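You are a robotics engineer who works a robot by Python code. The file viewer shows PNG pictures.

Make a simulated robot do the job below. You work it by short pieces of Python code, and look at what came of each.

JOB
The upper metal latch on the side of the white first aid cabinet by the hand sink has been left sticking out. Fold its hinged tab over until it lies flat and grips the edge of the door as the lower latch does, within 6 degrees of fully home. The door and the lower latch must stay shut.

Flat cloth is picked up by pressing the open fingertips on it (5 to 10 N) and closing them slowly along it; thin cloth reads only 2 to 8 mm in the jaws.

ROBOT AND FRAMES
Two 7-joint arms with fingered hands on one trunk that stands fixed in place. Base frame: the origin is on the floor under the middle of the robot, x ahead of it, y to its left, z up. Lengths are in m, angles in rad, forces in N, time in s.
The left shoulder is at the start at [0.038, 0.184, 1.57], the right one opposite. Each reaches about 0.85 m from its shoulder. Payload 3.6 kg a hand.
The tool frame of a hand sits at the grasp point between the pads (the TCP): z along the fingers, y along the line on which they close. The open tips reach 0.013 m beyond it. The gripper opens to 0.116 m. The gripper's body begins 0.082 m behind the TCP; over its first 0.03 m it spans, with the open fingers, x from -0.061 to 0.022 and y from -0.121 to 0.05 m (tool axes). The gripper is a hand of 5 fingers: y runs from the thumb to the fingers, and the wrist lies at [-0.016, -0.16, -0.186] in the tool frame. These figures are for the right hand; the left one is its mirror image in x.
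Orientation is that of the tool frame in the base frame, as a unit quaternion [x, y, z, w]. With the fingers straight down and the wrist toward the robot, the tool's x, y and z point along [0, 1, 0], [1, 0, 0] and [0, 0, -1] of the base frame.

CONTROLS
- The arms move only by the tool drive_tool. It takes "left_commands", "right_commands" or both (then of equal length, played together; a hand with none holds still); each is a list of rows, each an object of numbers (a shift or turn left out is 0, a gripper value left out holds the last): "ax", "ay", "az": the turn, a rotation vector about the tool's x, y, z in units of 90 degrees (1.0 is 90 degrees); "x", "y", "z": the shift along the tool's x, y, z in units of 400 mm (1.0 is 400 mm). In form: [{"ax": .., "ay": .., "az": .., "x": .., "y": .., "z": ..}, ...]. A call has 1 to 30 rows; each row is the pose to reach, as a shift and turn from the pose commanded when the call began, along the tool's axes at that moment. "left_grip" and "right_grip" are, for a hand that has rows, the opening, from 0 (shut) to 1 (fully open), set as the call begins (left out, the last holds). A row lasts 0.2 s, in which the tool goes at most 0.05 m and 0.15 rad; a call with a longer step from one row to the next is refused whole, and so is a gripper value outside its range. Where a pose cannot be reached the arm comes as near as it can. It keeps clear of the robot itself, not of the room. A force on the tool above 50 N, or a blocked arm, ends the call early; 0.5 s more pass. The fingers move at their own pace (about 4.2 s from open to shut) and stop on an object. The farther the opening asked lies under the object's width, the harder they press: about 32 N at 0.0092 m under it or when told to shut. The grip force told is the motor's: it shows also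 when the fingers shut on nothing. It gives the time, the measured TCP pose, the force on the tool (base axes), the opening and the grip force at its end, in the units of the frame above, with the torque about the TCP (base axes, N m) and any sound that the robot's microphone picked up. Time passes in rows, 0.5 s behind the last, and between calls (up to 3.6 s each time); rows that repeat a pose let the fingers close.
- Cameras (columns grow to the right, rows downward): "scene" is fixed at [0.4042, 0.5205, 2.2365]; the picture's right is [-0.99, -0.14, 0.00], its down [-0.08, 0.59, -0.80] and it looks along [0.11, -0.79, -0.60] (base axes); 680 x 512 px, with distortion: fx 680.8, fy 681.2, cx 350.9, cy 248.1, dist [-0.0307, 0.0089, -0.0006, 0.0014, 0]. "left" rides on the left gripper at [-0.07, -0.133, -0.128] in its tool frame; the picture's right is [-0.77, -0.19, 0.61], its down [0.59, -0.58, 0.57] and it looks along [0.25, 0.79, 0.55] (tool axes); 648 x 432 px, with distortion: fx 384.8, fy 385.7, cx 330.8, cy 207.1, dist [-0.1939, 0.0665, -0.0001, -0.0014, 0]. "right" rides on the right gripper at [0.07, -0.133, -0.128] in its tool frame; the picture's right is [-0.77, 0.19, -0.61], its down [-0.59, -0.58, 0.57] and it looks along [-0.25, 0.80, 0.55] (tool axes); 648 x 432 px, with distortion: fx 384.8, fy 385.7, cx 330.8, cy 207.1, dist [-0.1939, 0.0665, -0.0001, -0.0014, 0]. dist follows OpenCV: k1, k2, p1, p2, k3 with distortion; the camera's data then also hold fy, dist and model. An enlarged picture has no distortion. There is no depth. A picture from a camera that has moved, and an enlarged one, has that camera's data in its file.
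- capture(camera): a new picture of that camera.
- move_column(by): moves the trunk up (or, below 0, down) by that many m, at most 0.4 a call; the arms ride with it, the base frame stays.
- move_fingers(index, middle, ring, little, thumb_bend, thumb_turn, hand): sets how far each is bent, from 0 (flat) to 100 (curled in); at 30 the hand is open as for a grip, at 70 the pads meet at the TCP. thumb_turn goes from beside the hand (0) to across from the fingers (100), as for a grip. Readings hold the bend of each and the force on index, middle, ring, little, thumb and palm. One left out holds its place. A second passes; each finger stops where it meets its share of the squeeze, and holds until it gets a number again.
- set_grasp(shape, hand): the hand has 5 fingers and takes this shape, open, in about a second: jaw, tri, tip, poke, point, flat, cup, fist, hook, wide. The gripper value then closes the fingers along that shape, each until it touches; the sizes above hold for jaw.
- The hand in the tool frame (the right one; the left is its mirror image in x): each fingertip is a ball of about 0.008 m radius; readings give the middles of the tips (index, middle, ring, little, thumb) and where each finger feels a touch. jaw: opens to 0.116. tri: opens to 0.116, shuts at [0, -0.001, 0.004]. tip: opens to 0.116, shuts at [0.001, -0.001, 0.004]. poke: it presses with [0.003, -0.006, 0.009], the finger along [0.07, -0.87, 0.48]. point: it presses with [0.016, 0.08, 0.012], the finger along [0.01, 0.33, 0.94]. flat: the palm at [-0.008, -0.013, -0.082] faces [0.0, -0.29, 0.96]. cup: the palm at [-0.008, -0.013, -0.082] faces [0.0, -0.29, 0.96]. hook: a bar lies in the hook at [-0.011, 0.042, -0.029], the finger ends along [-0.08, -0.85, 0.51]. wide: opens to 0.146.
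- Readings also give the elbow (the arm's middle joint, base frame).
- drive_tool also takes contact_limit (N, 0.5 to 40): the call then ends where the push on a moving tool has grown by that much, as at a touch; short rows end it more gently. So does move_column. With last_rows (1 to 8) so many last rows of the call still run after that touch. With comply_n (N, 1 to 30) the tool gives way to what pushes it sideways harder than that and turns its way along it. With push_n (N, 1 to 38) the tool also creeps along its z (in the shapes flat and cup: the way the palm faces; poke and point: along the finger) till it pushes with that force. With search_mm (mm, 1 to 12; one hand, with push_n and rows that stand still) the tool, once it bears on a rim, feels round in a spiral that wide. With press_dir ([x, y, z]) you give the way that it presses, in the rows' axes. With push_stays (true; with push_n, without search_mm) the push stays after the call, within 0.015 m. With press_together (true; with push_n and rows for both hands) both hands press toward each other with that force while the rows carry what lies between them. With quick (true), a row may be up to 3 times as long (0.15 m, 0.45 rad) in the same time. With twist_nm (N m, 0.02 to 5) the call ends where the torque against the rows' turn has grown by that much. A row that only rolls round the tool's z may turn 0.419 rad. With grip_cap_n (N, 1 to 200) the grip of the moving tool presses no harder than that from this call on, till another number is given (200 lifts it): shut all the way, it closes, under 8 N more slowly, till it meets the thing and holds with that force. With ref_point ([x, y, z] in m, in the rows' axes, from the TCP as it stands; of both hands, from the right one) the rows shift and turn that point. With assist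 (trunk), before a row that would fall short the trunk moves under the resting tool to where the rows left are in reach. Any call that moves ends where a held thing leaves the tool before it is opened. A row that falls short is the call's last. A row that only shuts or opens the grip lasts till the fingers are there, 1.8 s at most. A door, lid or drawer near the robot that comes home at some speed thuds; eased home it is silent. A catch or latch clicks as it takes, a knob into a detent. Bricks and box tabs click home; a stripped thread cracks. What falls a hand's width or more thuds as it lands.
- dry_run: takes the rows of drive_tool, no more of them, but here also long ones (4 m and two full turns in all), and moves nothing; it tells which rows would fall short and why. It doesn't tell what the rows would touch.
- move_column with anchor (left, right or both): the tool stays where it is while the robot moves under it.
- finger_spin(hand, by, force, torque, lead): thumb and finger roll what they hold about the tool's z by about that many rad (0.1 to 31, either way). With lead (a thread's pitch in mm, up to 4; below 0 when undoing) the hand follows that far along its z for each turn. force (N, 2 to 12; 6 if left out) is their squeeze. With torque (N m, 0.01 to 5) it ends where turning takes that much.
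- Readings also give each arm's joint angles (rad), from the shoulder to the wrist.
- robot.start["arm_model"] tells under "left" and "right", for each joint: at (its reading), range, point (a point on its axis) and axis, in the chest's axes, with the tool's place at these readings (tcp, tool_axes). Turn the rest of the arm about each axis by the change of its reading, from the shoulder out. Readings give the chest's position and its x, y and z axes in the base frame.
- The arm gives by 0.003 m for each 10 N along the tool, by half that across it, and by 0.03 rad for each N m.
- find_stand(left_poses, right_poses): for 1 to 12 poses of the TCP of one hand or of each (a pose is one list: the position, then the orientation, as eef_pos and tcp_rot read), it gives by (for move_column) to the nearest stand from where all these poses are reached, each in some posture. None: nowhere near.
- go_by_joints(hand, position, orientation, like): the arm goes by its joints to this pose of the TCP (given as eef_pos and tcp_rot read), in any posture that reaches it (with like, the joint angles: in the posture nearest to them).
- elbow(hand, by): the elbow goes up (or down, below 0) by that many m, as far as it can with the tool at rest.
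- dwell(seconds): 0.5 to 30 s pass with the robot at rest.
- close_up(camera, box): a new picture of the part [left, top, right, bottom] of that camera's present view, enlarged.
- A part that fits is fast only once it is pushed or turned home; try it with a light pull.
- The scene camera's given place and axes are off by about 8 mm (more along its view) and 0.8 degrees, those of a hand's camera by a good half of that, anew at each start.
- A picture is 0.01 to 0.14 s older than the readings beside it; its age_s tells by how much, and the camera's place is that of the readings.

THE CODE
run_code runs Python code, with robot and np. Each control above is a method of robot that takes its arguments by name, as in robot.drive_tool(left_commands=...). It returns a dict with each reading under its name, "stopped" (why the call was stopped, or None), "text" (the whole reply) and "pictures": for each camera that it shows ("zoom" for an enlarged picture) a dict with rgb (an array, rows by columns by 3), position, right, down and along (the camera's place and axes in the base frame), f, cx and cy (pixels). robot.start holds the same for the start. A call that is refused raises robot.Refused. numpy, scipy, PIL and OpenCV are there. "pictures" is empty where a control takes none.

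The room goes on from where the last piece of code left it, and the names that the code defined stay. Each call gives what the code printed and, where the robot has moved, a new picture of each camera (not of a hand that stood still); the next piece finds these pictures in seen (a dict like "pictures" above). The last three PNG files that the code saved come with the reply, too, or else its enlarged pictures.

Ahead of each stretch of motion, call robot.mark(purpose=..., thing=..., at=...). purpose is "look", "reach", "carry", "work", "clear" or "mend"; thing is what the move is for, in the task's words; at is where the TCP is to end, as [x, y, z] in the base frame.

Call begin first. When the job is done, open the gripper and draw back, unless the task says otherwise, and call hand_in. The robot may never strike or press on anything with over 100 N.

Request:
begin()

```text
The code runs in /workdir/runs/start0.
time: 0.0
left_eef_pos: [0.4421, 0.2227, 1.8135]
left_tcp_rot: [0.707, 0.708, -0.001, 0.001]
left_force: [2.0, -0.4, -0.4]
left_torque: [0.0, -0.03, 0.0]
left_width: 0.116
left_grip_force: 0.0
left_shape: jaw
left_bend: [30.0, 30.0, 30.0, 30.0, 30.0, 98.0]
left_finger forces: [0.0, 0.0, 0.0, 0.1, 0.0, 0.0]
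left_fingertips: [[-0.009, 0.066, 0.0045], [0.0096, 0.0658, 0.0042], [0.0282, 0.066, 0.0004], [0.0441, 0.0654, -0.0208], [-0.0002, -0.0665, 0.0038]]
left_joint angles: [2.073, 1.203, -0.73, 1.396, 1.428, -1.99, 0.628]
left_elbow: [0.2083, 0.3716, 1.7512]
right_eef_pos: [0.3921, -0.1834, 1.7731]
right_tcp_rot: [0.707, 0.707, 0.001, 0.0]
right_force: [-0.9, -0.4, -1.4]
right_torque: [0.01, -0.01, -0.01]
right_width: 0.1162
right_grip_force: 0.1
right_shape: jaw
right_bend: [30.0, 30.0, 30.0, 30.0, 30.0, 98.0]
right_finger forces: [0.0, 0.0, 0.0, 0.0, 0.0, 0.0]
right_fingertips: [[0.0088, 0.0658, 0.0049], [-0.0099, 0.0658, 0.0044], [-0.0283, 0.0663, -0.0003], [-0.0443, 0.0659, -0.0206], [0.0003, -0.0672, 0.0038]]
right_joint angles: [2.309, 1.4, -1.127, 1.737, 1.737, -1.787, 0.899]
right_elbow: [0.1495, -0.4001, 1.7686]
trunk travel left (down, up): [-0.734, 0.028]
chest position: [-0.0005, 0.0, 1.5424]
chest axes: [[1.0, 0.0004, -0.0003], [-0.0004, 1.0, 0.0], [0.0003, 0.0, 1.0]]
at 0 s; pictures: scene, right, left
```

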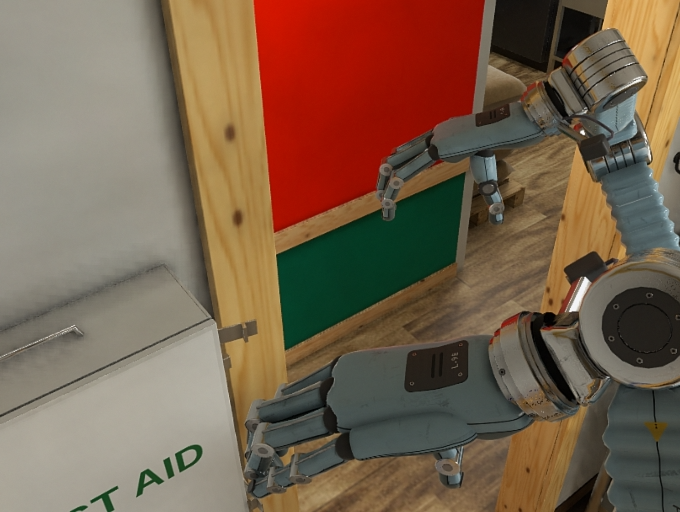

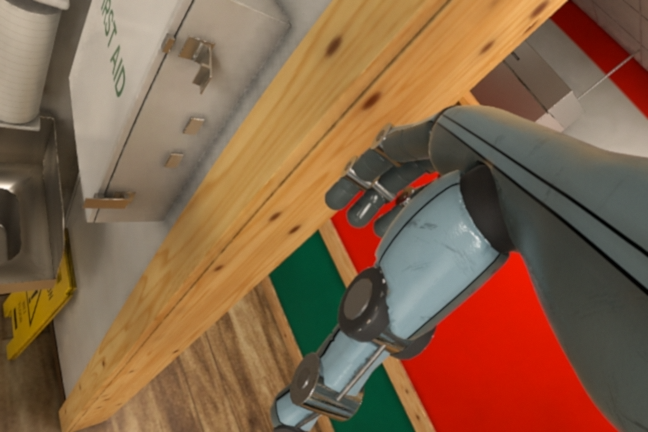

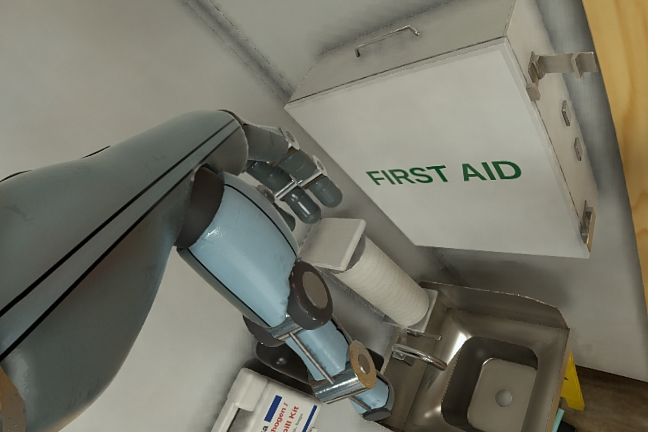

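```python
import numpy as np, cv2
from PIL import Image
s=robot.start
print(s.keys())
for k,v in s['pictures'].items():
    print(k,{a:b for a,b in v.items() if a!='rgb'})
print(s['arm_model'])
z1=robot.close_up(camera='right',box=[140,15,248,105]); 
z2=robot.close_up(camera='left',box=[505,30,613,110])
z3=robot.close_up(camera='scene',box=[180,290,290,380])
for z in (z1,z2,z3):
    print(z['text']); print({a:b for a,b in z['pictures']['zoom'].items() if a!='rgb'}, z['pictures']['zoom']['rgb'].shape)
```

```text
dict_keys(['stopped', 'text', 'time', 'left_eef_pos', 'left_tcp_rot', 'left_force', 'left_torque', 'left_width', 'left_grip_force', 'left_shape', 'left_bend', 'left_finger forces', 'left_fingertips', 'left_joint angles', 'left_elbow', 'right_eef_pos', 'right_tcp_rot', 'right_force', 'right_torque', 'right_width', 'right_grip_force', 'right_shape', 'right_bend', 'right_finger forces', 'right_fingertips', 'right_joint angles', 'right_elbow', 'trunk travel left (down, up)', 'chest position', 'chest axes', 'pictures', 'arm_model'])
scene {'position': array([0.4042, 0.5205, 2.2365]), 'right': array([-0.99  , -0.1411,  0.    ]), 'down': array([-0.0847,  0.5945, -0.7996]), 'along': array([ 0.1128, -0.7916, -0.6006]), 'f': 680.8, 'cx': 350.9, 'cy': 248.1, 'fy': 681.2, 'dist': array([-0.0307,  0.0089, -0.0006,  0.0014,  0.    ]), 'model': 'radial', 'age_s': 0.075}
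right {'position': array([ 0.2582, -0.1144,  1.9   ]), 'right': array([ 0.1885, -0.7701,  0.6095]), 'down': array([-0.5765, -0.5892, -0.5661]), 'along': array([ 0.7951, -0.2448, -0.555 ]), 'f': 384.8, 'cx': 330.8, 'cy': 207.1, 'fy': 385.7, 'dist': array([-1.939e-01,  6.650e-02, -1.000e-04, -1.400e-03,  0.000e+00]), 'model': 'radial', 'age_s': 0.042}
left {'position': array([0.3085, 0.152 , 1.9407]), 'right': array([-0.1866, -0.77  , -0.6102]), 'down': array([-0.5787,  0.5881, -0.5651]), 'along': array([ 0.794 ,  0.2476, -0.5553]), 'f': 384.8, 'cx': 330.8, 'cy': 207.1, 'fy': 385.7, 'dist': array([-1.939e-01,  6.650e-02, -1.000e-04, -1.400e-03,  0.000e+00]), 'model': 'radial', 'age_s': 0.046}
{'left': {'at': [2.07293, 1.20218, -0.72955, 1.39557, 1.42785, -1.98915, 0.62902], 'range': [[-1.15192, 2.96706], [-0.40143, 2.56563], [-2.56563, 2.56563], [0.03491, 2.51327], [-2.86234, 2.86234], [-2.00713, 2.00713], [-3.00197, 3.00197]], 'point': [[0.0197, 0.1246, 0.0001], [0.0373, 0.1838, 0.0286], [0.0882, 0.2457, 0.077], [0.2097, 0.3709, 0.2115], [0.2426, 0.3437, 0.2983], [0.2803, 0.2386, 0.4592], [0.3212, 0.2386, 0.4224]], 'axis': [[0.0001, -0.9553, -0.2955], [-0.4814, -0.259, 0.8373], [-0.5433, -0.6614, -0.517], [0.8336, -0.352, -0.4257], [-0.1927, 0.5369, -0.8214], [-0.3937, -0.8091, -0.4364], [-0.743, 0.0005, 0.6693]], 'slides': [False, False, False, False, False, False, False], 'tcp': [0.4404, 0.2223, 0.2728], 'tool_axes': [[-0.0001, 1.0, -0.0008], [1.0, 0.0001, -0.0003], [-0.0003, -0.0008, -1.0]]}, 'right': {'at': [2.30872, 1.39975, -1.12801, 1.73713, 1.73625, -1.78722, 0.89797], 'range': [[-1.15192, 2.96706], [-0.40143, 2.56563], [-2.56563, 2.56563], [0.03491, 2.51327], [-2.86234, 2.86234], [-2.00713, 2.00713], [-3.00197, 3.00197]], 'point': [[0.0197, -0.1246, 0.0001], [0.0346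, -0.1827, 0.0323], [0.066, -0.2539, 0.0842], [0.1482, -0.4013, 0.2258], [0.1822, -0.3498, 0.3002], [0.2307, -0.2005, 0.4173], [0.2715, -0.2004, 0.3805]], 'axis': [[-0.0001, -0.9553, 0.2955], [0.6729, -0.2186, -0.7066], [0.3356, -0.7611, 0.5551], [-0.8905, -0.0641, 0.4505], [0.2476, 0.7625, 0.5977], [0.5233, -0.6245, 0.5798], [0.7432, 0.0016, -0.6691]], 'slides': [False, False, False, False, False, False, False], 'tcp': [0.3908, -0.1839, 0.231], 'tool_axes': [[0.0, 1.0, 0.0023], [1.0, 0.0, 0.0001], [0.0001, 0.0023, -1.0]]}}
4.09 times; it has an f, cx and cy of its own
{'position': array([ 0.2582, -0.1144,  1.9   ]), 'right': array([ 0.1885, -0.7701,  0.6095]), 'down': array([-0.5765, -0.5892, -0.5661]), 'along': array([ 0.7951, -0.2448, -0.555 ]), 'f': 1575.5, 'cx': 925.7, 'cy': 862.5, 'age_s': 0.042} (436, 648, 3)
4.34 times; it has an f, cx and cy of its own
{'position': array([0.3085, 0.152 , 1.9407]), 'right': array([-0.1866, -0.77  , -0.6102]), 'down': array([-0.5787,  0.5881, -0.5651]), 'along': array([ 0.794 ,  0.2476, -0.5553]), 'f': 1669.8, 'cx': -780.0, 'cy': 880.1, 'age_s': 0.046} (436, 648, 3)
5.67 times; it has an f, cx and cy of its own
{'position': array([0.4042, 0.5205, 2.2365]), 'right': array([-0.99  , -0.1411,  0.    ]), 'down': array([-0.0847,  0.5945, -0.7996]), 'along': array([ 0.1128, -0.7916, -0.6006]), 'f': 3861.5, 'cx': 999.6, 'cy': -238.0, 'age_s': 0.075} (513, 680, 3)
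at 0 s; pictures: 002_zoom.png, 003_zoom.png, 004_zoom.png
```

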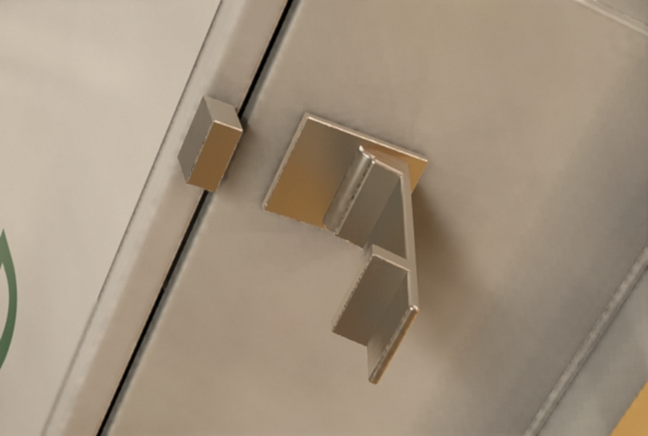

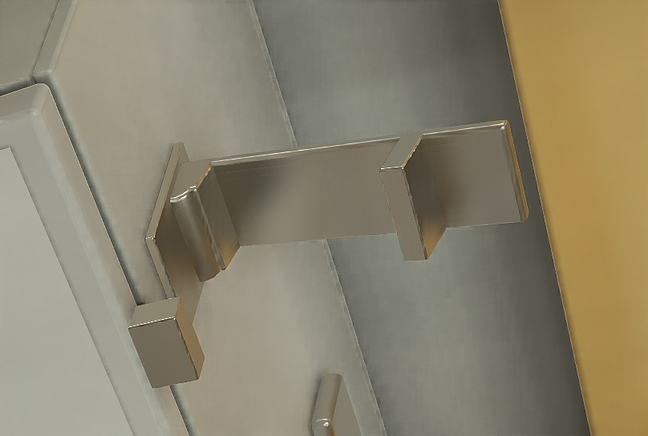

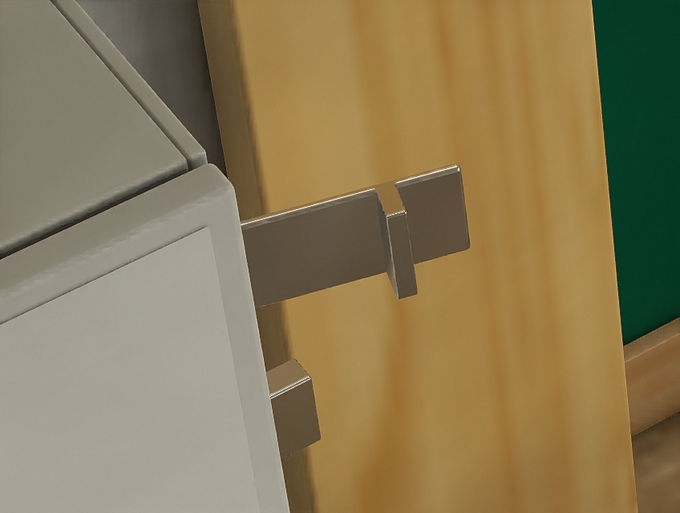

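```python
ZR,ZL,ZS=[z['pictures']['zoom'] for z in (z1,z2,z3)]
def ray(c,u,v):
    if 'dist' in c:
        K=np.array([[c['f'],0,c['cx']],[0,c.get('fy',c['f']),c['cy']],[0,0,1]])
        p=cv2.undistortPointsIter(np.array([[[u,v]]],float),K,np.array(c['dist']),None,None,(3,100,1e-9))[0,0]
    else:
        p=[(u-c['cx'])/c['f'],(v-c['cy'])/c['f']]
    d=np.array(c['right'])*p[0]+np.array(c['down'])*p[1]+np.array(c['along'])
    return np.array(c['position']),d/np.linalg.norm(d)
def tri(*obs):
    A=np.zeros((3,3));b=np.zeros(3);rs=[ray(*o) for o in obs]
    for o,d in rs:
        M=np.eye(3)-np.outer(d,d);A+=M;b+=M@o
    p=np.linalg.solve(A,b)
    return p,[round(float(np.linalg.norm(np.cross(p-o,d)))*1000,1) for o,d in rs]
def proj(c,p):
    q=np.array(p)-np.array(c['position'])
    x,y,z=q@c['right'],q@c['down'],q@c['along']
    if 'dist' in c:
        K=np.array([[c['f'],0,c['cx']],[0,c.get('fy',c['f']),c['cy']],[0,0,1]])
        return cv2.projectPoints(np.array([[x,y,z]]),np.zeros(3),np.zeros(3),K,np.array(c['dist']))[0][0,0]
    return np.array([c['cx']+c['f']*x/z,c['cy']+c['f']*y/z])
np.set_printoptions(precision=4,suppress=True)
pts={
'tab tip top':[(ZR,416,308),(ZL,507,122),(ZS,459,166)],
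'tab tip bot':[(ZR,373,383),(ZL,525,221),(ZS,469,249)],
'lip top outer':[(ZR,372,255),(ZL,403,168),(ZS,405,212)],
'lip bot outer':[(ZR,333,331),(ZL,426,259),(ZS,417,294)],
'hinge top':[(ZR,365,152),(ZL,181,196)],
'plate top front':[(ZR,306,114),(ZL,149,238)],
'plate top back':[(ZR,428,159),(ZL,182,143)],
'keeper top outer front':[(ZR,214,121),(ZL,176,318),(ZS,311,376)],
'keeper bot outer front':[(ZR,187,183),(ZL,198,378),(ZS,320,439)],
}
for k,o in pts.items():
    print(k,tri(*o), tri(*o[:2]))
a=robot.close_up(camera='right',box=[70,165,178,237])
b=robot.close_up(camera='left',box=[530,190,638,262])
c=robot.close_up(camera='right',box=[60,0,384,240])
ZR2,ZL2,ZR3=[z['pictures']['zoom'] for z in (a,b,c)]
```

```text
tab tip top (array([ 0.5947, -0.0383,  1.7001]), [1.2, 1.5, 1.7]) (array([ 0.5926, -0.0387,  1.7021]), [0.5, 0.5])
tab tip bot (array([ 0.5947, -0.0381,  1.6768]), [1.1, 1.2, 1.5]) (array([ 0.5933, -0.0384,  1.6785]), [0.5, 0.5])
lip top outer (array([ 0.6017, -0.0233,  1.7001]), [0.9, 1.6, 1.5]) (array([ 0.5992, -0.0236,  1.7021]), [0.3, 0.3])
lip bot outer (array([ 0.6017, -0.0233,  1.6772]), [0.8, 1.3, 1.5]) (array([ 0.5999, -0.0237,  1.6791]), [0.2, 0.2])
hinge top (array([ 0.6344, -0.002 ,  1.703 ]), [0.3, 0.3]) (array([ 0.6344, -0.002 ,  1.703 ]), [0.3, 0.3])
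plate top front (array([0.6257, 0.0106, 1.7055]), [0.2, 0.2]) (array([0.6257, 0.0106, 1.7055]), [0.2, 0.2])
plate top back (array([ 0.647 , -0.0117,  1.7054]), [0.8, 0.8]) (array([ 0.647 , -0.0117,  1.7054]), [0.8, 0.8])
keeper top outer front (array([0.6085, 0.021 , 1.6978]), [0.9, 1.9, 1.7]) (array([0.6055, 0.0203, 1.7003]), [0.1, 0.1])
keeper bot outer front (array([0.6087, 0.021 , 1.6806]), [0.7, 2.0, 1.7]) (array([0.6059, 0.0203, 1.6831]), [0.2, 0.2])
at 0 s; pictures: 005_zoom.png, 006_zoom.png, 007_zoom.png
```

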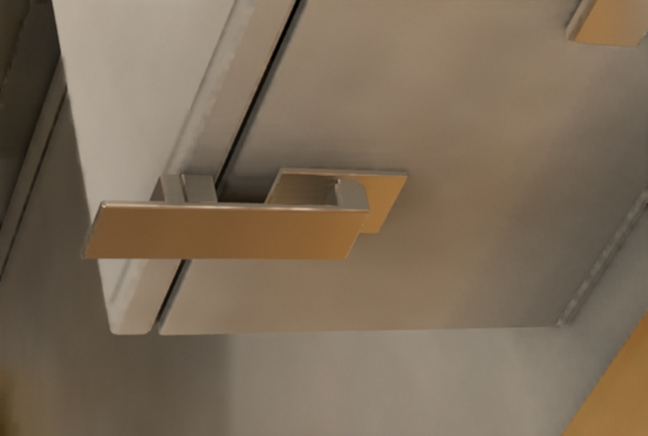

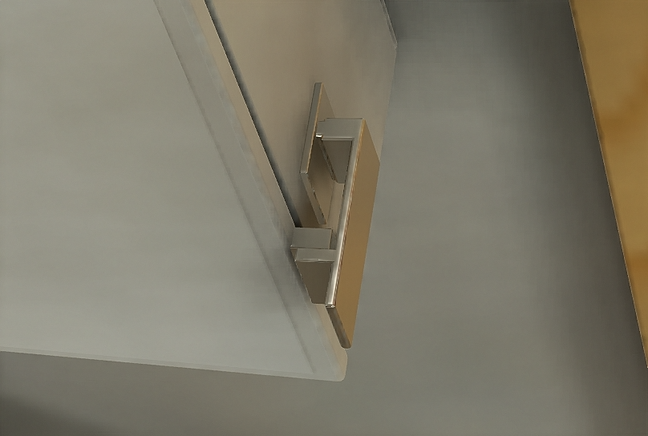

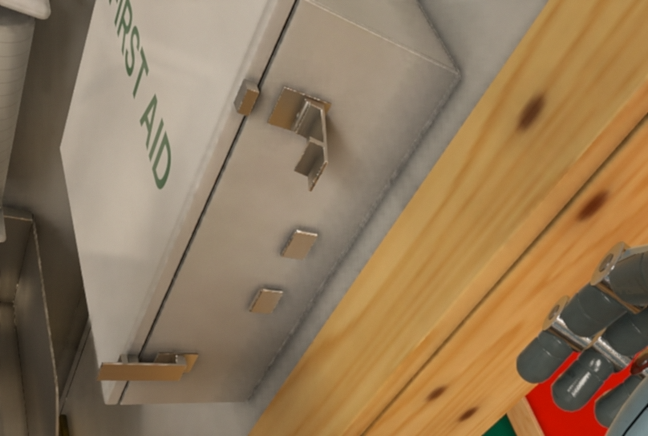

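```python
PR,PL,PS=[s['pictures'][k] for k in ('right','left','scene')]
pts={
'low tab tip top':[(ZR2,103,204),(ZL2,331,306)],
'low tab tip bot':[(ZR2,84,258),(ZL2,350,347)],
'low tab base top':[(ZR2,369,211),(ZL2,363,120)],
'low plate top back':[(ZR2,407,174),(ZL2,321,83)],
'low plate top front':[(ZR2,280,171),(ZL2,306,173)],
'door bot corner':[(ZR2,112,333),(ZL2,343,380)],
'up tab base top':[(ZR,407,167),(ZL,211,161)],
'up tab inner base top':[(ZR,400,174),(ZL,214,167)],
'up tab inner base bot':[(ZR,362,247),(ZL,240,246)],
'cab bot back':[(ZR2,563,326),(ZL2,397,45)],
}
for k,o in pts.items():
    print(k,tri(*o))
d=robot.close_up(camera='left',box=[430,0,648,145])
e=robot.close_up(camera='scene',box=[100,200,360,400])
f=robot.close_up(camera='right',box=[160,0,376,144])
ZL3,ZS3,ZR4=[z['pictures']['zoom'] for z in (d,e,f)]
```

```text
low tab tip top (array([0.5915, 0.0311, 1.4329]), [2.4, 2.4])
low tab tip bot (array([0.5915, 0.0305, 1.4099]), [2.6, 2.6])
low tab base top (array([ 0.6343, -0.0123,  1.4323]), [1.7, 1.7])
low plate top back (array([ 0.649 , -0.0124,  1.4359]), [1.6, 1.6])
low plate top front (array([0.6266, 0.0095, 1.4362]), [2.1, 2.1])
door bot corner (array([0.6134, 0.0262, 1.3547]), [2.8, 2.8])
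up tab base top (array([ 0.6368, -0.0109,  1.7048]), [1.2, 1.2])
up tab inner base top (array([ 0.636 , -0.0106,  1.7031]), [0.7, 0.7])
up tab inner base bot (array([ 0.6367, -0.0107,  1.6806]), [0.1, 0.1])
cab bot back (array([ 0.7012, -0.0627,  1.3541]), [1.8, 1.8])
at 0 s; pictures: 008_zoom.png, 009_zoom.png, 010_zoom.png
```

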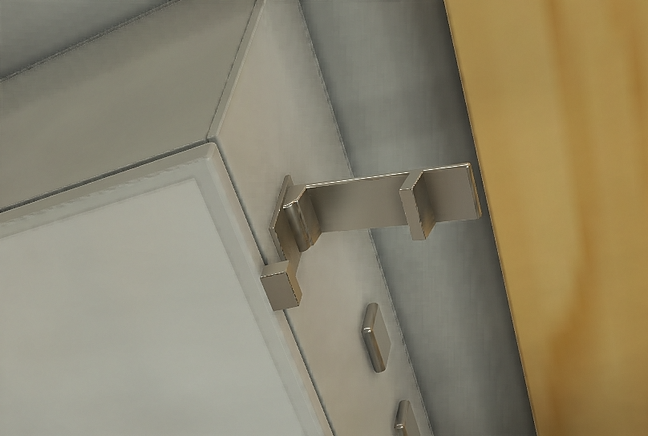

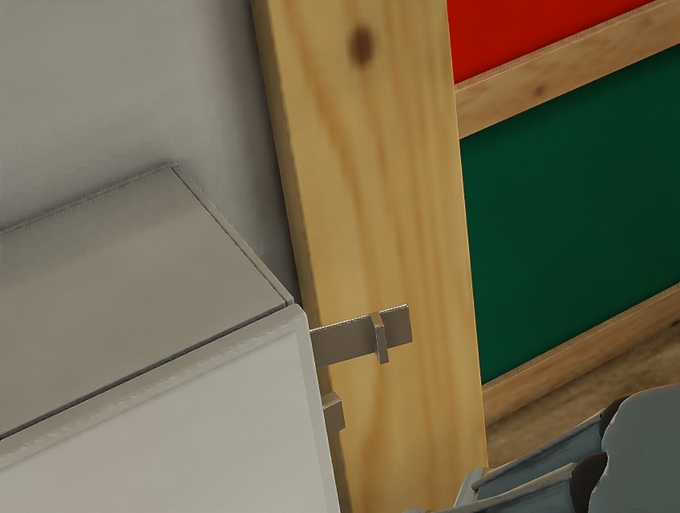

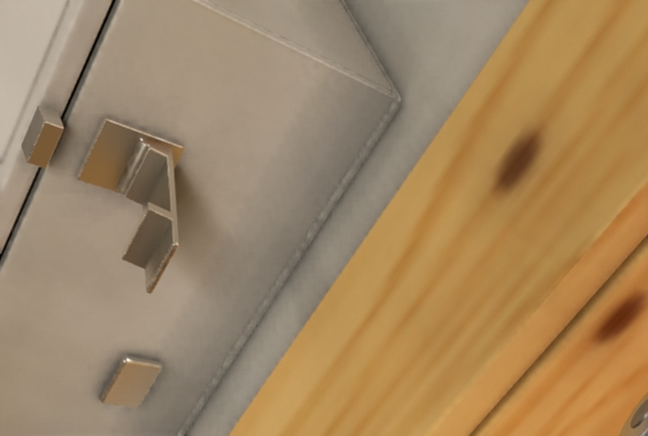

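```python
def vert(*obs):
    A=np.zeros((2,2));b=np.zeros(2);rs=[]
    for o in obs:
        p,d=ray(*o);d=d[:2]/np.linalg.norm(d[:2]);p=p[:2];rs.append((p,d))
        M=np.eye(2)-np.outer(d,d);A+=M;b+=M@p
    q=np.linalg.solve(A,b)
    return q,[round(float(d[0]*(q-p)[1]-d[1]*(q-p)[0])*1000,1) for p,d in rs]
H=np.array([0.6350,-0.002,1.6905])
fdir=np.array([-0.703,0.711,0]);fdir/=np.linalg.norm(fdir)
ndir=np.array([-fdir[1],fdir[0],0])
print(fdir,ndir)
def cab(p):
    p=np.array(list(p)+[H[2]]*(3-len(p)))-H
    return np.array([p@fdir,p@ndir,p[2]])*1000
for k,o in {'post edge near cab':[(ZR4,527,2),(ZR4,232,433),(ZL3,445,2),(ZL3,537,433),(ZS3,268,2),(ZS3,316,310)],
 'post edge far':[(ZR4,646,181),(ZR4,437,433),(ZS3,447,2),(ZS3,486,460)],
 'cab back':[(ZR4,400,100),(ZR4,186,433),(ZL3,299,2),(ZL3,430,433),(ZS3,174,163)],
 }.items():
    q=vert(*o);print(k,q,cab(q[0]))
q=tri((ZR4,400,100),(ZS3,174,163));print('top back',q,cab(q[0]))
q=tri((ZL3,212,143),(ZS3,299,305));print('top front',q,cab(q[0]))
q=tri((ZR4,519,160),(ZS3,361,46));print('knot',q,cab(q[0]))
allp={
'tab tip top':[(ZR,416,308),(ZL,507,122)],
'tab tip bot':[(ZR,373,383),(ZL,525,221)],
'lip top outer':[(ZR,372,255),(ZL,403,168)],
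'lip top root':[(ZR,409,269),(ZL,421,138)],
'hinge top':[(ZR,365,152),(ZL,181,196)],
'plate top front':[(ZR,306,114),(ZL,149,238)],
'plate top back':[(ZR,428,159),(ZL,182,143)],
'keeper top outer front':[(ZR,214,121),(ZL,176,318)],
'keeper top inner front':[(ZR,205,97),(ZL,130,327)],
'keeper top outer back':[(ZR,242,130),(ZL,179,298)],
}
allp.update(pts)
for k,o in allp.items(): print(k,cab(tri(*o)[0]).round(1))
```

```text
[-0.7031  0.7111  0.    ] [-0.7111 -0.7031  0.    ]
post edge near cab (array([ 0.6578, -0.0848]), [-1.4, 0.1, 1.2, 0.9, -0.6, -0.8]) [-74.9078  42.0207   0.    ]
post edge far (array([ 0.5964, -0.1486]), [-1.0, 1.0, -0.2, 0.2]) [-77.0922 130.5197   0.    ]
cab back (array([ 0.7043, -0.0625]), [-1.6, 0.2, 1.8, 0.5, -1.4]) [-91.7445  -6.7752   0.    ]
top back (array([ 0.7045, -0.0595,  1.7539]), [2.5, 2.5]) [-89.7739  -9.0101  63.3554]
top front (array([0.6207, 0.0217, 1.7519]), [1.9, 1.9]) [26.9213 -6.4627 61.3992]
knot (array([ 0.6285, -0.1118,  1.79  ]), [2.8, 2.8]) [-73.5265  81.773   99.5317]
tab tip top [ 3.7 55.9 11.6]
tab tip bot [  3.5  55.3 -12. ]
lip top outer [ 9.8 40.6 11.6]
lip top root [ 1.6 42.4 11.8]
hinge top [ 0.5  0.4 12.5]
plate top front [15.5 -2.2 15. ]
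plate top back [-15.3  -1.7  14.9]
keeper top outer front [36.6  5.3  9.8]
keeper top inner front [36.6 -3.2  9.9]
keeper top outer back [30.1  4.6  9.5]
low tab tip top [  54.1    7.7 -257.6]
low tab tip bot [  53.7    8.1 -280.6]
low tab base top [  -6.8    7.7 -258.2]
low plate top back [ -17.2   -2.6 -254.6]
low plate top front [  14.1   -2.1 -254.3]
door bot corner [  35.2   -4.5 -335.8]
up tab base top [-7.6  4.9 14.3]
up tab inner base top [-6.8  5.4 12.6]
up tab inner base bot [-7.4  4.9 -9.9]
cab bot back [ -89.7   -4.4 -336.4]
at 0 s; pictures: none, as the robot has not moved
```

```python
from scipy.spatial.transform import Rotation as Rot, Slerp
def pose(r,h='right'): return np.array(r[h+'_eef_pos']),Rot.from_quat(r[h+'_tcp_rot']).as_matrix()
def tips(r,h='right'):
    p,R=pose(r,h);return [p+R@np.array(t) for t in r[h+'_fingertips']]
def overlay(c,P,rad=0.008,col=(0,255,0),im=None):
    im=np.ascontiguousarray(c['rgb']).copy() if im is None else im
    for p in P:
        u=proj(c,p);z=(p-c['position'])@c['along']
        if z>0 and abs(u).max()<5000: cv2.circle(im,(int(round(u[0])),int(round(u[1]))),max(1,int(c['f']*rad/z)),col,1)
    return im
a=robot.close_up(camera='scene',box=[360,140,520,240])['pictures']['zoom']
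b=robot.close_up(camera='right',box=[300,150,440,243])['pictures']['zoom']
c=robot.close_up(camera='left',box=[240,150,380,243])['pictures']['zoom']
Image.fromarray(overlay(a,tips(s))).save('a.png')
Image.fromarray(overlay(b,tips(s))).save('b.png')
Image.fromarray(overlay(c,tips(s,'left'))).save('c.png')
up=np.array([0,0,1.])
def W(f,n,z=0): return H+(f*fdir+n*ndir+z*up)/1000
dt=np.array([0.01,0.33,0.94]);dt/=np.linalg.norm(dt)
xt=np.array([1.,0,0]);xt-=dt*(xt@dt);xt/=np.linalg.norm(xt)
Mt=np.stack([xt,np.cross(dt,xt),dt],1)
def orient(pitch=0,roll=90,yaw=0):
    dh=Rot.from_rotvec(up*np.radians(yaw)).apply(-ndir)
    dw=dh*np.cos(np.radians(pitch))-up*np.sin(np.radians(pitch))
    x0=np.cross(up,dh)
    xw=Rot.from_rotvec(dw*np.radians(roll)).apply(x0)
    return np.stack([xw,np.cross(dw,xw),dw],1)@Mt.T
ball=np.array([0.016,0.08,0.012])-0.008*dt
def rows_from(p0,R0,poses):
    out=[]
    for p,R in poses:
        t=R0.T@(p-p0)/0.4; w=Rot.from_matrix(R0.T@R).as_rotvec()/(np.pi/2)
        out.append(dict(x=float(t[0]),y=float(t[1]),z=float(t[2]),ax=float(w[0]),ay=float(w[1]),az=float(w[2])))
    return out
p0,R0=pose(s)
for pitch,roll in ((0,90),(10,75),(15,65)):
    Rg=orient(pitch,roll)
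    print(pitch,roll,Rg.T,np.degrees(Rot.from_matrix(R0.T@Rg).magnitude()))
    ps=[(W(*q)-Rg@ball,Rg) for q in ((-18,85),(-18,46),(20,42),(44,14))]
    print('wrist',ps[1][0]+Rg@np.array([-0.016,-0.16,-0.186]))
    print('corner',[cab(ps[1][0]+Rg@np.array(q)).round() for q in ([-0.061,0.035,-0.08],[-0.061,0.035,-0.02],[-0.061,0.03,-0.1],[0.028,0.035,-0.09])])
    print(robot.dry_run(right_commands=rows_from(p0,R0,ps))['text'])
print(cab(p0+R0@ball))
```

```text
0 90 [[ 0.0071  0.0071  0.9999]
 [ 0.8989 -0.4381 -0.0033]
 [ 0.438   0.8989 -0.0095]] 92.32787279131324
wrist [ 0.3179 -0.1146  1.6612]
corner [array([ -6., 140., -76.]), array([ 14.,  84., -77.]), array([ -8., 161., -76.]), array([ -9., 149.,  13.])]
every row is in reach
right fingertips at the last pose, as now bent (base frame): [[0.583, 0.025, 1.683], [0.583, 0.024, 1.664], [0.581, 0.02, 1.646], [0.572, 0.002, 1.63], [0.463, 0.082, 1.675]]
10 75 [[-0.0557  0.3089  0.9495]
 [ 0.9031 -0.3899  0.1798]
 [ 0.4258  0.8675 -0.2573]] 76.32795774509829
wrist [ 0.3213 -0.1297  1.6665]
corner [array([-26., 152., -59.]), array([ -7.,  98., -74.]), array([-28., 172., -55.]), array([ -6., 146.,  28.])]
every row is in reach
right fingertips at the last pose, as now bent (base frame): [[0.583, 0.022, 1.681], [0.584, 0.016, 1.663], [0.583, 0.006, 1.647], [0.576, -0.016, 1.637], [0.463, 0.07, 1.649]]
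15 65 [[-0.1234  0.4722  0.8728]
 [ 0.9026 -0.3121  0.2965]
 [ 0.4125  0.8244 -0.3877]] 67.48266673735763
wrist [ 0.3261 -0.1451  1.6661]
corner [array([-39., 156., -47.]), array([-21., 104., -70.]), array([-41., 176., -41.]), array([ -5., 143.,  35.])]
every row is in reach
right fingertips at the last pose, as now bent (base frame): [[0.584, 0.02, 1.68], [0.586, 0.011, 1.664], [0.586, -0.002, 1.65], [0.58, -0.026, 1.644], [0.465, 0.056, 1.634]]
[ -1.2751 234.0614  78.2799]
at 0 s; pictures: scene, a.png, b.png, c.png
```

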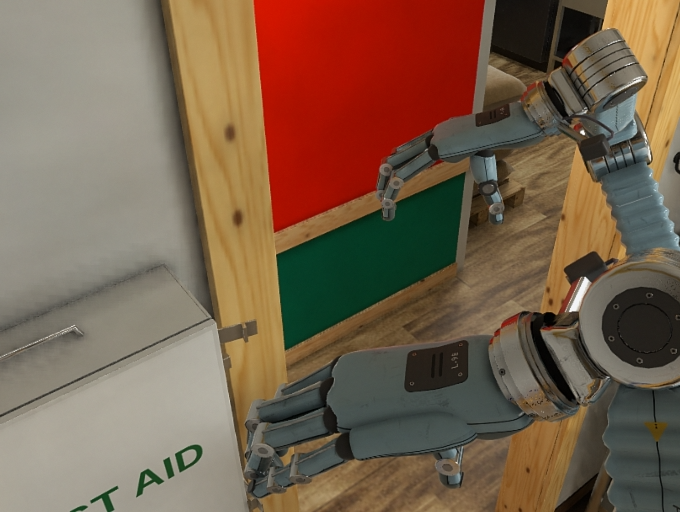

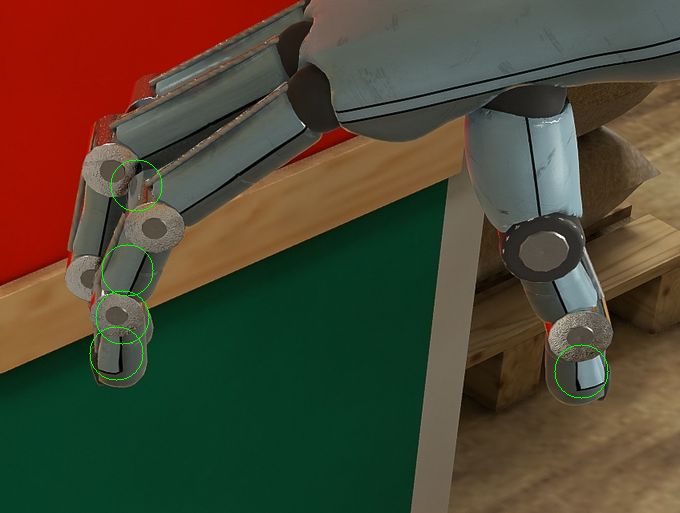

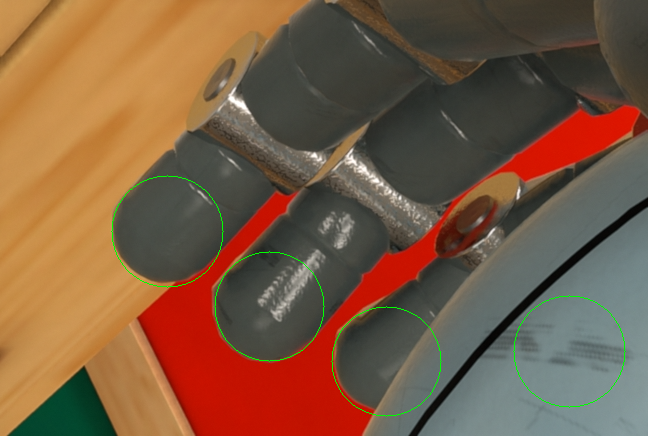

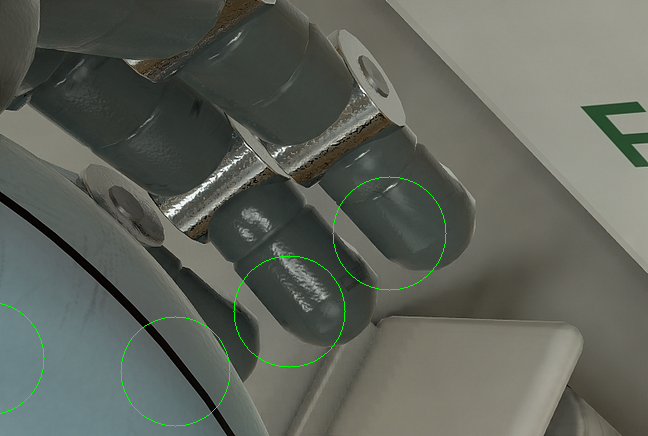

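```python
CAL0=dict(scene=a,right=b,left=c)
Rg=orient(5,80)
goal=W(-18,85,0)
robot.mark(purpose='reach',thing='hinged tab of the upper latch',at=[float(v) for v in goal-Rg@ball])
r=robot.set_grasp(shape='point',hand='right')
print(r['text'])
p0,R0=pose(r)
b0=p0+R0@ball
N=14
sl=Slerp([0,1],Rot.from_matrix([R0,Rg]))
def ease(N,ramp=3):
    v=np.minimum(1,np.minimum(np.arange(1,N+1),np.arange(N,0,-1))/(ramp+0.5));return np.cumsum(v)/v.sum()
ps=[]
for u in ease(N):
    u=min(u,1);R=sl(u).as_matrix();ps.append((b0+(goal-b0)*u-R@ball,R))
rows=rows_from(p0,R0,ps)
dr=robot.dry_run(right_commands=rows)['text'];print(dr)
if 'every row is in reach' in dr:
    r=robot.drive_tool(right_commands=rows)
    print(r['text']);print([cab(t).round(1) for t in tips(r)])
```

```text
time: 1.6
left_eef_pos: [0.4421, 0.2225, 1.8136]
left_tcp_rot: [0.707, 0.708, -0.001, 0.001]
left_force: [0.6, 0.0, -0.5]
left_torque: [0.0, 0.0, 0.02]
left_width: 0.116
left_grip_force: 0.1
left_shape: jaw
left_bend: [30.0, 30.0, 30.0, 30.0, 30.0, 98.0]
left_finger forces: [0.0, 0.1, 0.0, 0.0, 0.1, 0.0]
left_fingertips: [[-0.009, 0.066, 0.0045], [0.0096, 0.0658, 0.0042], [0.0282, 0.066, 0.0004], [0.0441, 0.0654, -0.0208], [-0.0002, -0.0665, 0.0038]]
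left_joint angles: [2.073, 1.203, -0.73, 1.396, 1.428, -1.99, 0.628]
left_elbow: [0.2083, 0.3716, 1.7512]
right_eef_pos: [0.3918, -0.1837, 1.7732]
right_tcp_rot: [0.708, 0.706, 0.0, -0.001]
right_force: [-0.4, 0.3, -0.1]
right_torque: [-0.01, 0.01, -0.01]
right_width: 0.0
right_grip_force: 0.1
right_shape: point
right_bend: [22.0, 96.0, 98.0, 96.0, 97.0, 84.0]
right_finger forces: [0.0, 0.1, 0.0, 0.1, 0.0, 0.0]
right_fingertips: [[0.0157, 0.0799, 0.0026], [-0.0111, -0.0269, -0.0466], [-0.0257, -0.0305, -0.0558], [-0.038, -0.0316, -0.0589], [0.0207, 0.0304, -0.0378]]
right_joint angles: [2.309, 1.4, -1.127, 1.737, 1.737, -1.789, 0.899]
right_elbow: [0.1495, -0.4001, 1.7686]
trunk travel left (down, up): [-0.734, 0.028]
chest position: [-0.0007, 0.0, 1.5424]
chest axes: [[1.0, -0.0001, -0.0002], [0.0001, 1.0, 0.0], [0.0002, 0.0, 1.0]]
every row is in reach
right fingertips at the last pose, as now bent (base frame): [[0.588, -0.076, 1.691], [0.471, -0.081, 1.658], [0.465, -0.091, 1.644], [0.464, -0.095, 1.632], [0.526, -0.091, 1.695]]
time: 5.0
left_eef_pos: [0.4426, 0.2229, 1.8133]
left_tcp_rot: [0.707, 0.708, -0.002, 0.001]
left_force: [0.2, 0.0, 0.5]
left_torque: [0.01, 0.01, 0.0]
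left_width: 0.116
left_grip_force: 0.0
left_shape: jaw
left_bend: [30.0, 30.0, 30.0, 30.0, 30.0, 98.0]
left_finger forces: [0.1, 0.0, 0.0, 0.0, 0.1, 0.1]
left_fingertips: [[-0.009, 0.066, 0.0045], [0.0096, 0.0658, 0.0042], [0.0282, 0.066, 0.0004], [0.0441, 0.0654, -0.0208], [-0.0002, -0.0665, 0.0038]]
left_joint angles: [2.072, 1.203, -0.73, 1.395, 1.428, -1.988, 0.628]
left_elbow: [0.2083, 0.3716, 1.7512]
right_eef_pos: [0.5175, -0.0474, 1.6643]
right_tcp_rot: [0.615, 0.444, 0.573, -0.309]
right_force: [0.6, -0.3, -0.7]
right_torque: [0.02, -0.01, 0.02]
right_width: 0.0
right_grip_force: 0.1
right_shape: point
right_bend: [23.0, 100.0, 100.0, 100.0, 100.0, 89.0]
right_finger forces: [0.1, 0.0, 0.0, 0.0, 0.1, 0.0]
right_fingertips: [[0.0163, 0.0783, 0.0038], [-0.0109, -0.028, -0.0547], [-0.0262, -0.0303, -0.0613], [-0.0387, -0.0326, -0.0664], [0.0181, 0.0288, -0.0372]]
right_joint angles: [1.499, 1.337, -1.054, 2.4, 0.391, -1.124, 2.901]
right_elbow: [0.2218, -0.4331, 1.6378]
right joints allow a turn about the tool's z of: [2.443, -1.047]
trunk travel left (down, up): [-0.734, 0.028]
chest position: [-0.0005, 0.0001, 1.5424]
chest axes: [[1.0, 0.0, -0.0004], [0.0, 1.0, -0.0001], [0.0004, 0.0001, 1.0]]
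[array([-18.3,  83. ,  -0.7]), array([ 56.4, 177.3, -32.2]), array([ 53.7, 185.8, -46.5]), array([ 52. , 192.5, -58.3]), array([ 14.5, 138.3,   0.9])]
at 5 s; pictures: scene, right
```

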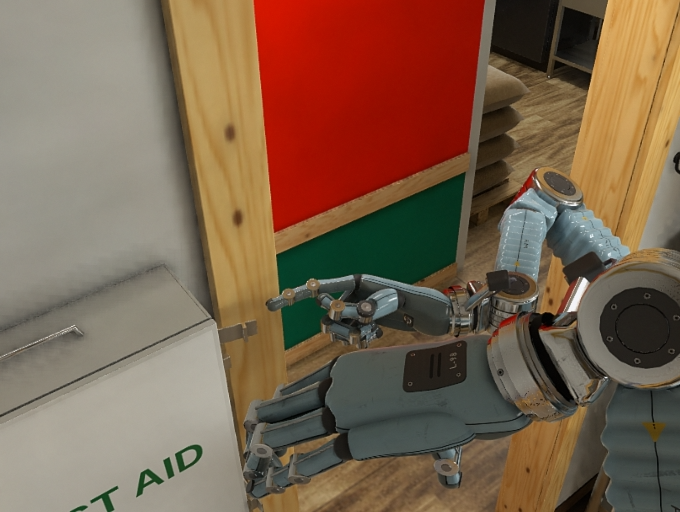

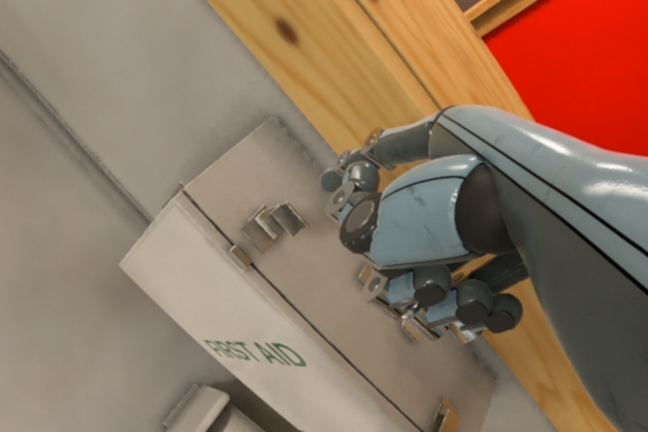

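```python
def tabpts(th):
    th=np.radians(th);c_,s_=np.cos(th),np.sin(th)
    return [W(f*c_-n*s_,f*s_+n*c_,z) for f,n,z in ((55.3,8,11.6),(55.3,8,-11.8),(41.7,-1.1,11.6),(41.7,-1.1,-11.8),(0,0,12.5))]+[W(36.6,5.3,9.8)]
A=robot.close_up(camera='scene',box=[200,270,320,360])['pictures']['zoom']
B=robot.close_up(camera='right',box=[205,155,385,275])['pictures']['zoom']
C=robot.close_up(camera='left',box=[500,15,648,114])['pictures']['zoom']
for n_,c_ in zip('abc',(A,B,C)):
    im=overlay(c_,tips(r)[:1]);im=overlay(c_,tabpts(78),0.0005,(255,0,0),im)
    Image.fromarray(im).save(n_+'.png')
r1=r
```

```text
at 5 s; pictures: a.png, b.png, c.png
```

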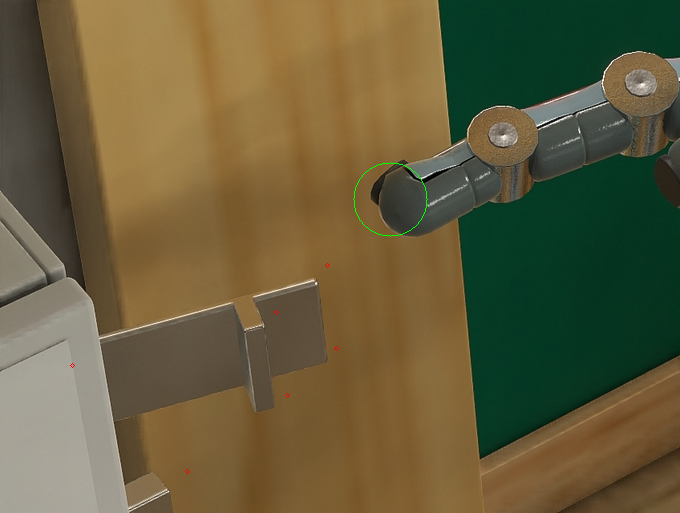

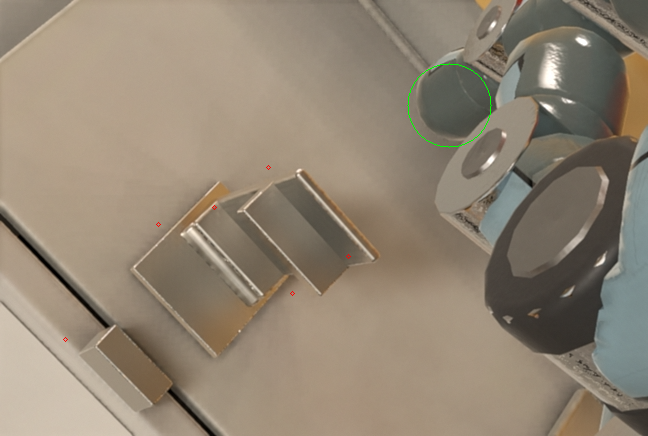

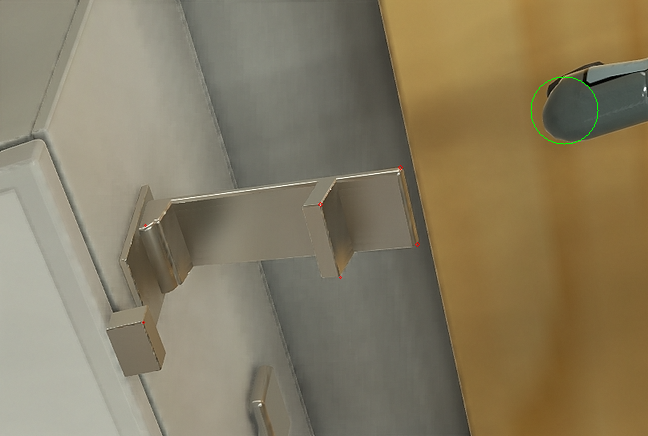

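```python
from scipy.optimize import least_squares
obs={
'tip top':[('r',ZR,416,308),('l',ZL,508,122),('s',ZS,459,166),('r',B,301,170)],
'tip bot':[('r',ZR,374,383),('l',ZL,527,220),('s',ZS,470,248),('r',B,379,258)],
'lip top':[('r',ZR,372,255),('l',ZL,403,168),('s',ZS,405,212),('r',B,245,213)],
'lip bot':[('r',ZR,333,331),('l',ZL,426,259),('s',ZS,417,294),('r',B,321,295)],
'hinge top':[('r',ZR,365,152),('l',ZL,181,196),('r',B,190,229)],
'plate top front':[('r',ZR,306,114),('l',ZL,150,238),('r',B,133,269)],
'plate top back':[('r',ZR,428,159),('l',ZL,182,143),('r',B,220,182)],
'keeper top outer front':[('r',ZR,214,121),('l',ZL,176,318),('s',ZS,311,376),('r',B,95,349)],
'keeper bot outer front':[('r',ZR,187,183),('l',ZL,198,378),('s',ZS,320,439),('r',B,153,405)],
}
anch=[('s',CAL0['scene'],121,364,tips(s)[0]),('s',CAL0['scene'],576,379,tips(s)[4]),('r',CAL0['right'],168,228,tips(s)[0]),('r',CAL0['right'],268,305,tips(s)[1]),
('l',CAL0['left'],422,216,tips(s,'left')[0]),('l',CAL0['left'],322,291,tips(s,'left')[1]),('s',A,412,201,tips(r1)[0]),('l',C,576,109,tips(r1)[0]),('r',B,458,100,tips(r1)[0])]
ci={'s':0,'r':1,'l':2}
def corr(c,x):
    M=np.stack([c['right'],c['down'],c['along']],1);M2=M@Rot.from_rotvec(x[3:]).as_matrix()
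    d=dict(c);d.update(position=c['position']+M@x[:3],right=M2[:,0],down=M2[:,1],along=M2[:,2]);return d
keys=list(obs)
def res(x):
    o=[];X=x[:18].reshape(3,6);P=x[18:].reshape(-1,3)
    for k,p in zip(keys,P):
        for n_,c_,u,v in obs[k]: o+=list((proj(corr(c_,X[ci[n_]]),p)-[u,v])/c_['f']*np.linalg.norm(p-c_['position'])/0.0007)
    for n_,c_,u,v,p in anch: o+=list((proj(corr(c_,X[ci[n_]]),p)-[u,v])/c_['f']*np.linalg.norm(p-c_['position'])/0.001)
    o+=list(X[0]/([.005]*3+[.008]*3))+list(X[1]/([.003]*3+[.005]*3))+list(X[2]/([.003]*3+[.005]*3))
    return np.array(o)
x0=np.r_[np.zeros(18),np.concatenate([tri(*[o[1:] for o in obs[k]])[0] for k in keys])]
sol=least_squares(res,x0,x_scale=0.001);XC=sol.x[:18].reshape(3,6)
print(XC,np.sqrt(np.mean(sol.fun**2)));print(sol.fun.round(1))
for k,p in zip(keys,sol.x[18:].reshape(-1,3)):print(k,cab(p).round(1), 'right only',cab(tri(*[o[1:] for o in obs[k] if o[0]=='r'])[0]).round(1))
print('finger in s+l',cab(tri((corr(A,XC[0]),412,201),(corr(C,XC[2]),576,109),(corr(B,XC[1]),458,100))[0]))
```

```text
[[-0.0016 -0.0004 -0.0125  0.0018 -0.0008  0.0017]
 [-0.0012 -0.0012  0.0067 -0.0067  0.0016  0.0015]
 [-0.0045  0.0017 -0.0024 -0.004   0.0009 -0.0031]] 0.5632732040689726
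[ 0.2  0.5 -0.3 -0.1  0.2 -0.3 -0.4  0.4 -0.3  0.5 -0.  -0.6 -0.3 -0.1
 -0.3  0.5  0.4  0.  -0.1  0.2  0.3  0.4 -0.2 -0.3 -0.1 -0.   0.2 -0.1
 -0.2  0.1 -0.1 -0.   0.6  0.2  0.1  0.4 -0.5  0.1  0.2  0.1  0.   0.4
 -0.3 -0.3 -0.2  0.5 -0.2  0.1 -0.3 -0.5 -0.4 -0.2  0.1  0.3  0.   0.2
  0.3 -0.8 -0.  -0.3  0.3  0.5 -0.2 -0.2  0.1 -0.3  0.1 -0.6  1.  -0.2
  0.8 -0.2  1.5 -0.1 -0.3 -0.1 -0.4  0.  -0.9  0.6  0.1 -1.1 -1.  -0.1
 -0.3 -0.1 -2.5  0.2 -0.1  0.2 -0.4 -0.4  2.2 -1.3  0.3  0.3 -1.5  0.6
 -0.8 -0.8  0.2 -0.6]
tip top [-3.  52.1  5.6] right only [-4.1 47.9  5.7]
tip bot [ -2.9  52.  -17.9] right only [ -4.7  46.9 -18.9]
lip top [ 2.8 36.   5.4] right only [ 2.  31.   5.1]
lip bot [  2.8  36.  -17.8] right only [  1.4  30.4 -19. ]
hinge top [-7.9 -6.   5.1] right only [ -8.8 -11.9   5.1]
plate top front [ 7.6 -8.6  7.7] right only [  6.9 -15.4   7.5]
plate top back [-23.8  -8.2   7.6] right only [-25.7 -15.1   7.6]
keeper top outer front [29.6 -0.8  2.6] right only [29.3 -8.1  1.8]
keeper bot outer front [ 29.4  -1.  -14.9] right only [ 29.1  -8.  -16.2]
finger in s+l [-18.3219  83.5788  -1.1632]
at 5 s; pictures: none, as the robot has not moved
```

```python
H=W(-7.7,-5.5,-6.2)
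ball=np.array(r['right_fingertips'][0])
pc=ps[-1][0]
def path(pts): return [(W(*q)-Rg@ball,Rg) for q in pts]
ps=path([(-13,82,3.5),(-15,71,1),(-15,59,0),(-12,51,0)])
def arc(th,rr): 
    t=np.radians(th);return (rr*np.cos(t)-16*np.sin(t),rr*np.sin(t)+16*np.cos(t),0)
ps2=path([arc(th,43+4*th/80) for th in np.linspace(80,0,17)])
dr=robot.dry_run(right_commands=rows_from(pc,Rg,ps+ps2))['text'];print(dr)
assert 'every row is in reach' in dr
robot.mark(purpose='reach',thing='hinged tab of the upper latch',at=[float(v) for v in ps[-1][0]])
r=robot.drive_tool(right_commands=rows_from(pc,Rg,ps))
def show(r):
    print('\n'.join(l for l in r['text'].split('\n') if not l.startswith(('left','chest','trunk'))));print('stopped',r['stopped'],'tip',cab(tips(r)[0]).round(1),'F f,n',np.array(r['right_force'])@fdir,np.array(r['right_force'])@ndir)
show(r)
if r['stopped'] is None and np.linalg.norm(r['right_force'])<4 and r['right_finger forces'][0]<1:
    robot.mark(purpose='work',thing='hinged tab of the upper latch',at=[float(v) for v in ps2[-1][0]])
    r=robot.drive_tool(right_commands=rows_from(ps[-1][0],Rg,ps2),contact_limit=12)
    show(r)
A2=robot.close_up(camera='scene',box=[180,310,300,400])['pictures']['zoom']
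B2=robot.close_up(camera='right',box=[260,120,404,216])['pictures']['zoom']
C2=robot.close_up(camera='left',box=[480,40,610,127])['pictures']['zoom']
```

```text
every row is in reach
right fingertips at the last pose, as now bent (base frame): [[0.601, 0.017, 1.684], [0.483, 0.004, 1.652], [0.478, -0.004, 1.638], [0.475, -0.01, 1.627], [0.54, 0.001, 1.685]]
time: 6.3
right_eef_pos: [0.5436, -0.0209, 1.6576]
right_tcp_rot: [0.615, 0.445, 0.574, -0.308]
right_force: [-0.2, -0.3, -0.4]
right_torque: [0.0, 0.0, 0.01]
right_width: 0.0
right_grip_force: 0.1
right_shape: point
right_bend: [23.0, 100.0, 100.0, 100.0, 100.0, 89.0]
right_finger forces: [0.0, 0.0, 0.0, 0.0, 0.0, 0.1]
right_fingertips: [[0.0163, 0.0783, 0.0038], [-0.0109, -0.028, -0.0547], [-0.0262, -0.0303, -0.0613], [-0.0387, -0.0326, -0.0664], [0.0181, 0.0288, -0.0372]]
right_joint angles: [1.408, 1.152, -0.965, 2.29, 0.342, -1.182, 2.794]
right_elbow: [0.2632, -0.4006, 1.6023]
right joints allow a turn about the tool's z of: [2.443, -1.047]
stopped None tip [-10.   51.3  -1. ] F f,n -0.07270981648788352 0.3531476781550436
time: 10.2
right_eef_pos: [0.5305, 0.0425, 1.6573]
right_tcp_rot: [0.615, 0.445, 0.574, -0.308]
right_force: [-0.5, 0.1, -0.2]
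right_torque: [0.01, -0.01, 0.01]
right_width: 0.1081
right_grip_force: 0.1
right_shape: point
right_bend: [23.0, 100.0, 100.0, 100.0, 100.0, 89.0]
right_finger forces: [0.0, 0.0, 0.0, 0.1, 0.0, 0.0]
right_fingertips: [[0.0157, 0.0768, 0.0038], [-0.0109, -0.028, -0.0547], [-0.0262, -0.0303, -0.0613], [-0.0387, -0.0326, -0.0664], [0.0181, 0.0288, -0.0372]]
right_joint angles: [1.323, 0.813, -0.801, 2.257, 0.258, -1.436, 2.599]
right_elbow: [0.3174, -0.3349, 1.5508]
right joints allow a turn about the tool's z of: [1.396, -1.222]
heard: click
stopped None tip [45.6 16.7 -2.1] F f,n 0.42265706255542745 0.28523850979840965
at 10 s; pictures: scene, right, 028_zoom.png, 029_zoom.png, 030_zoom.png
```

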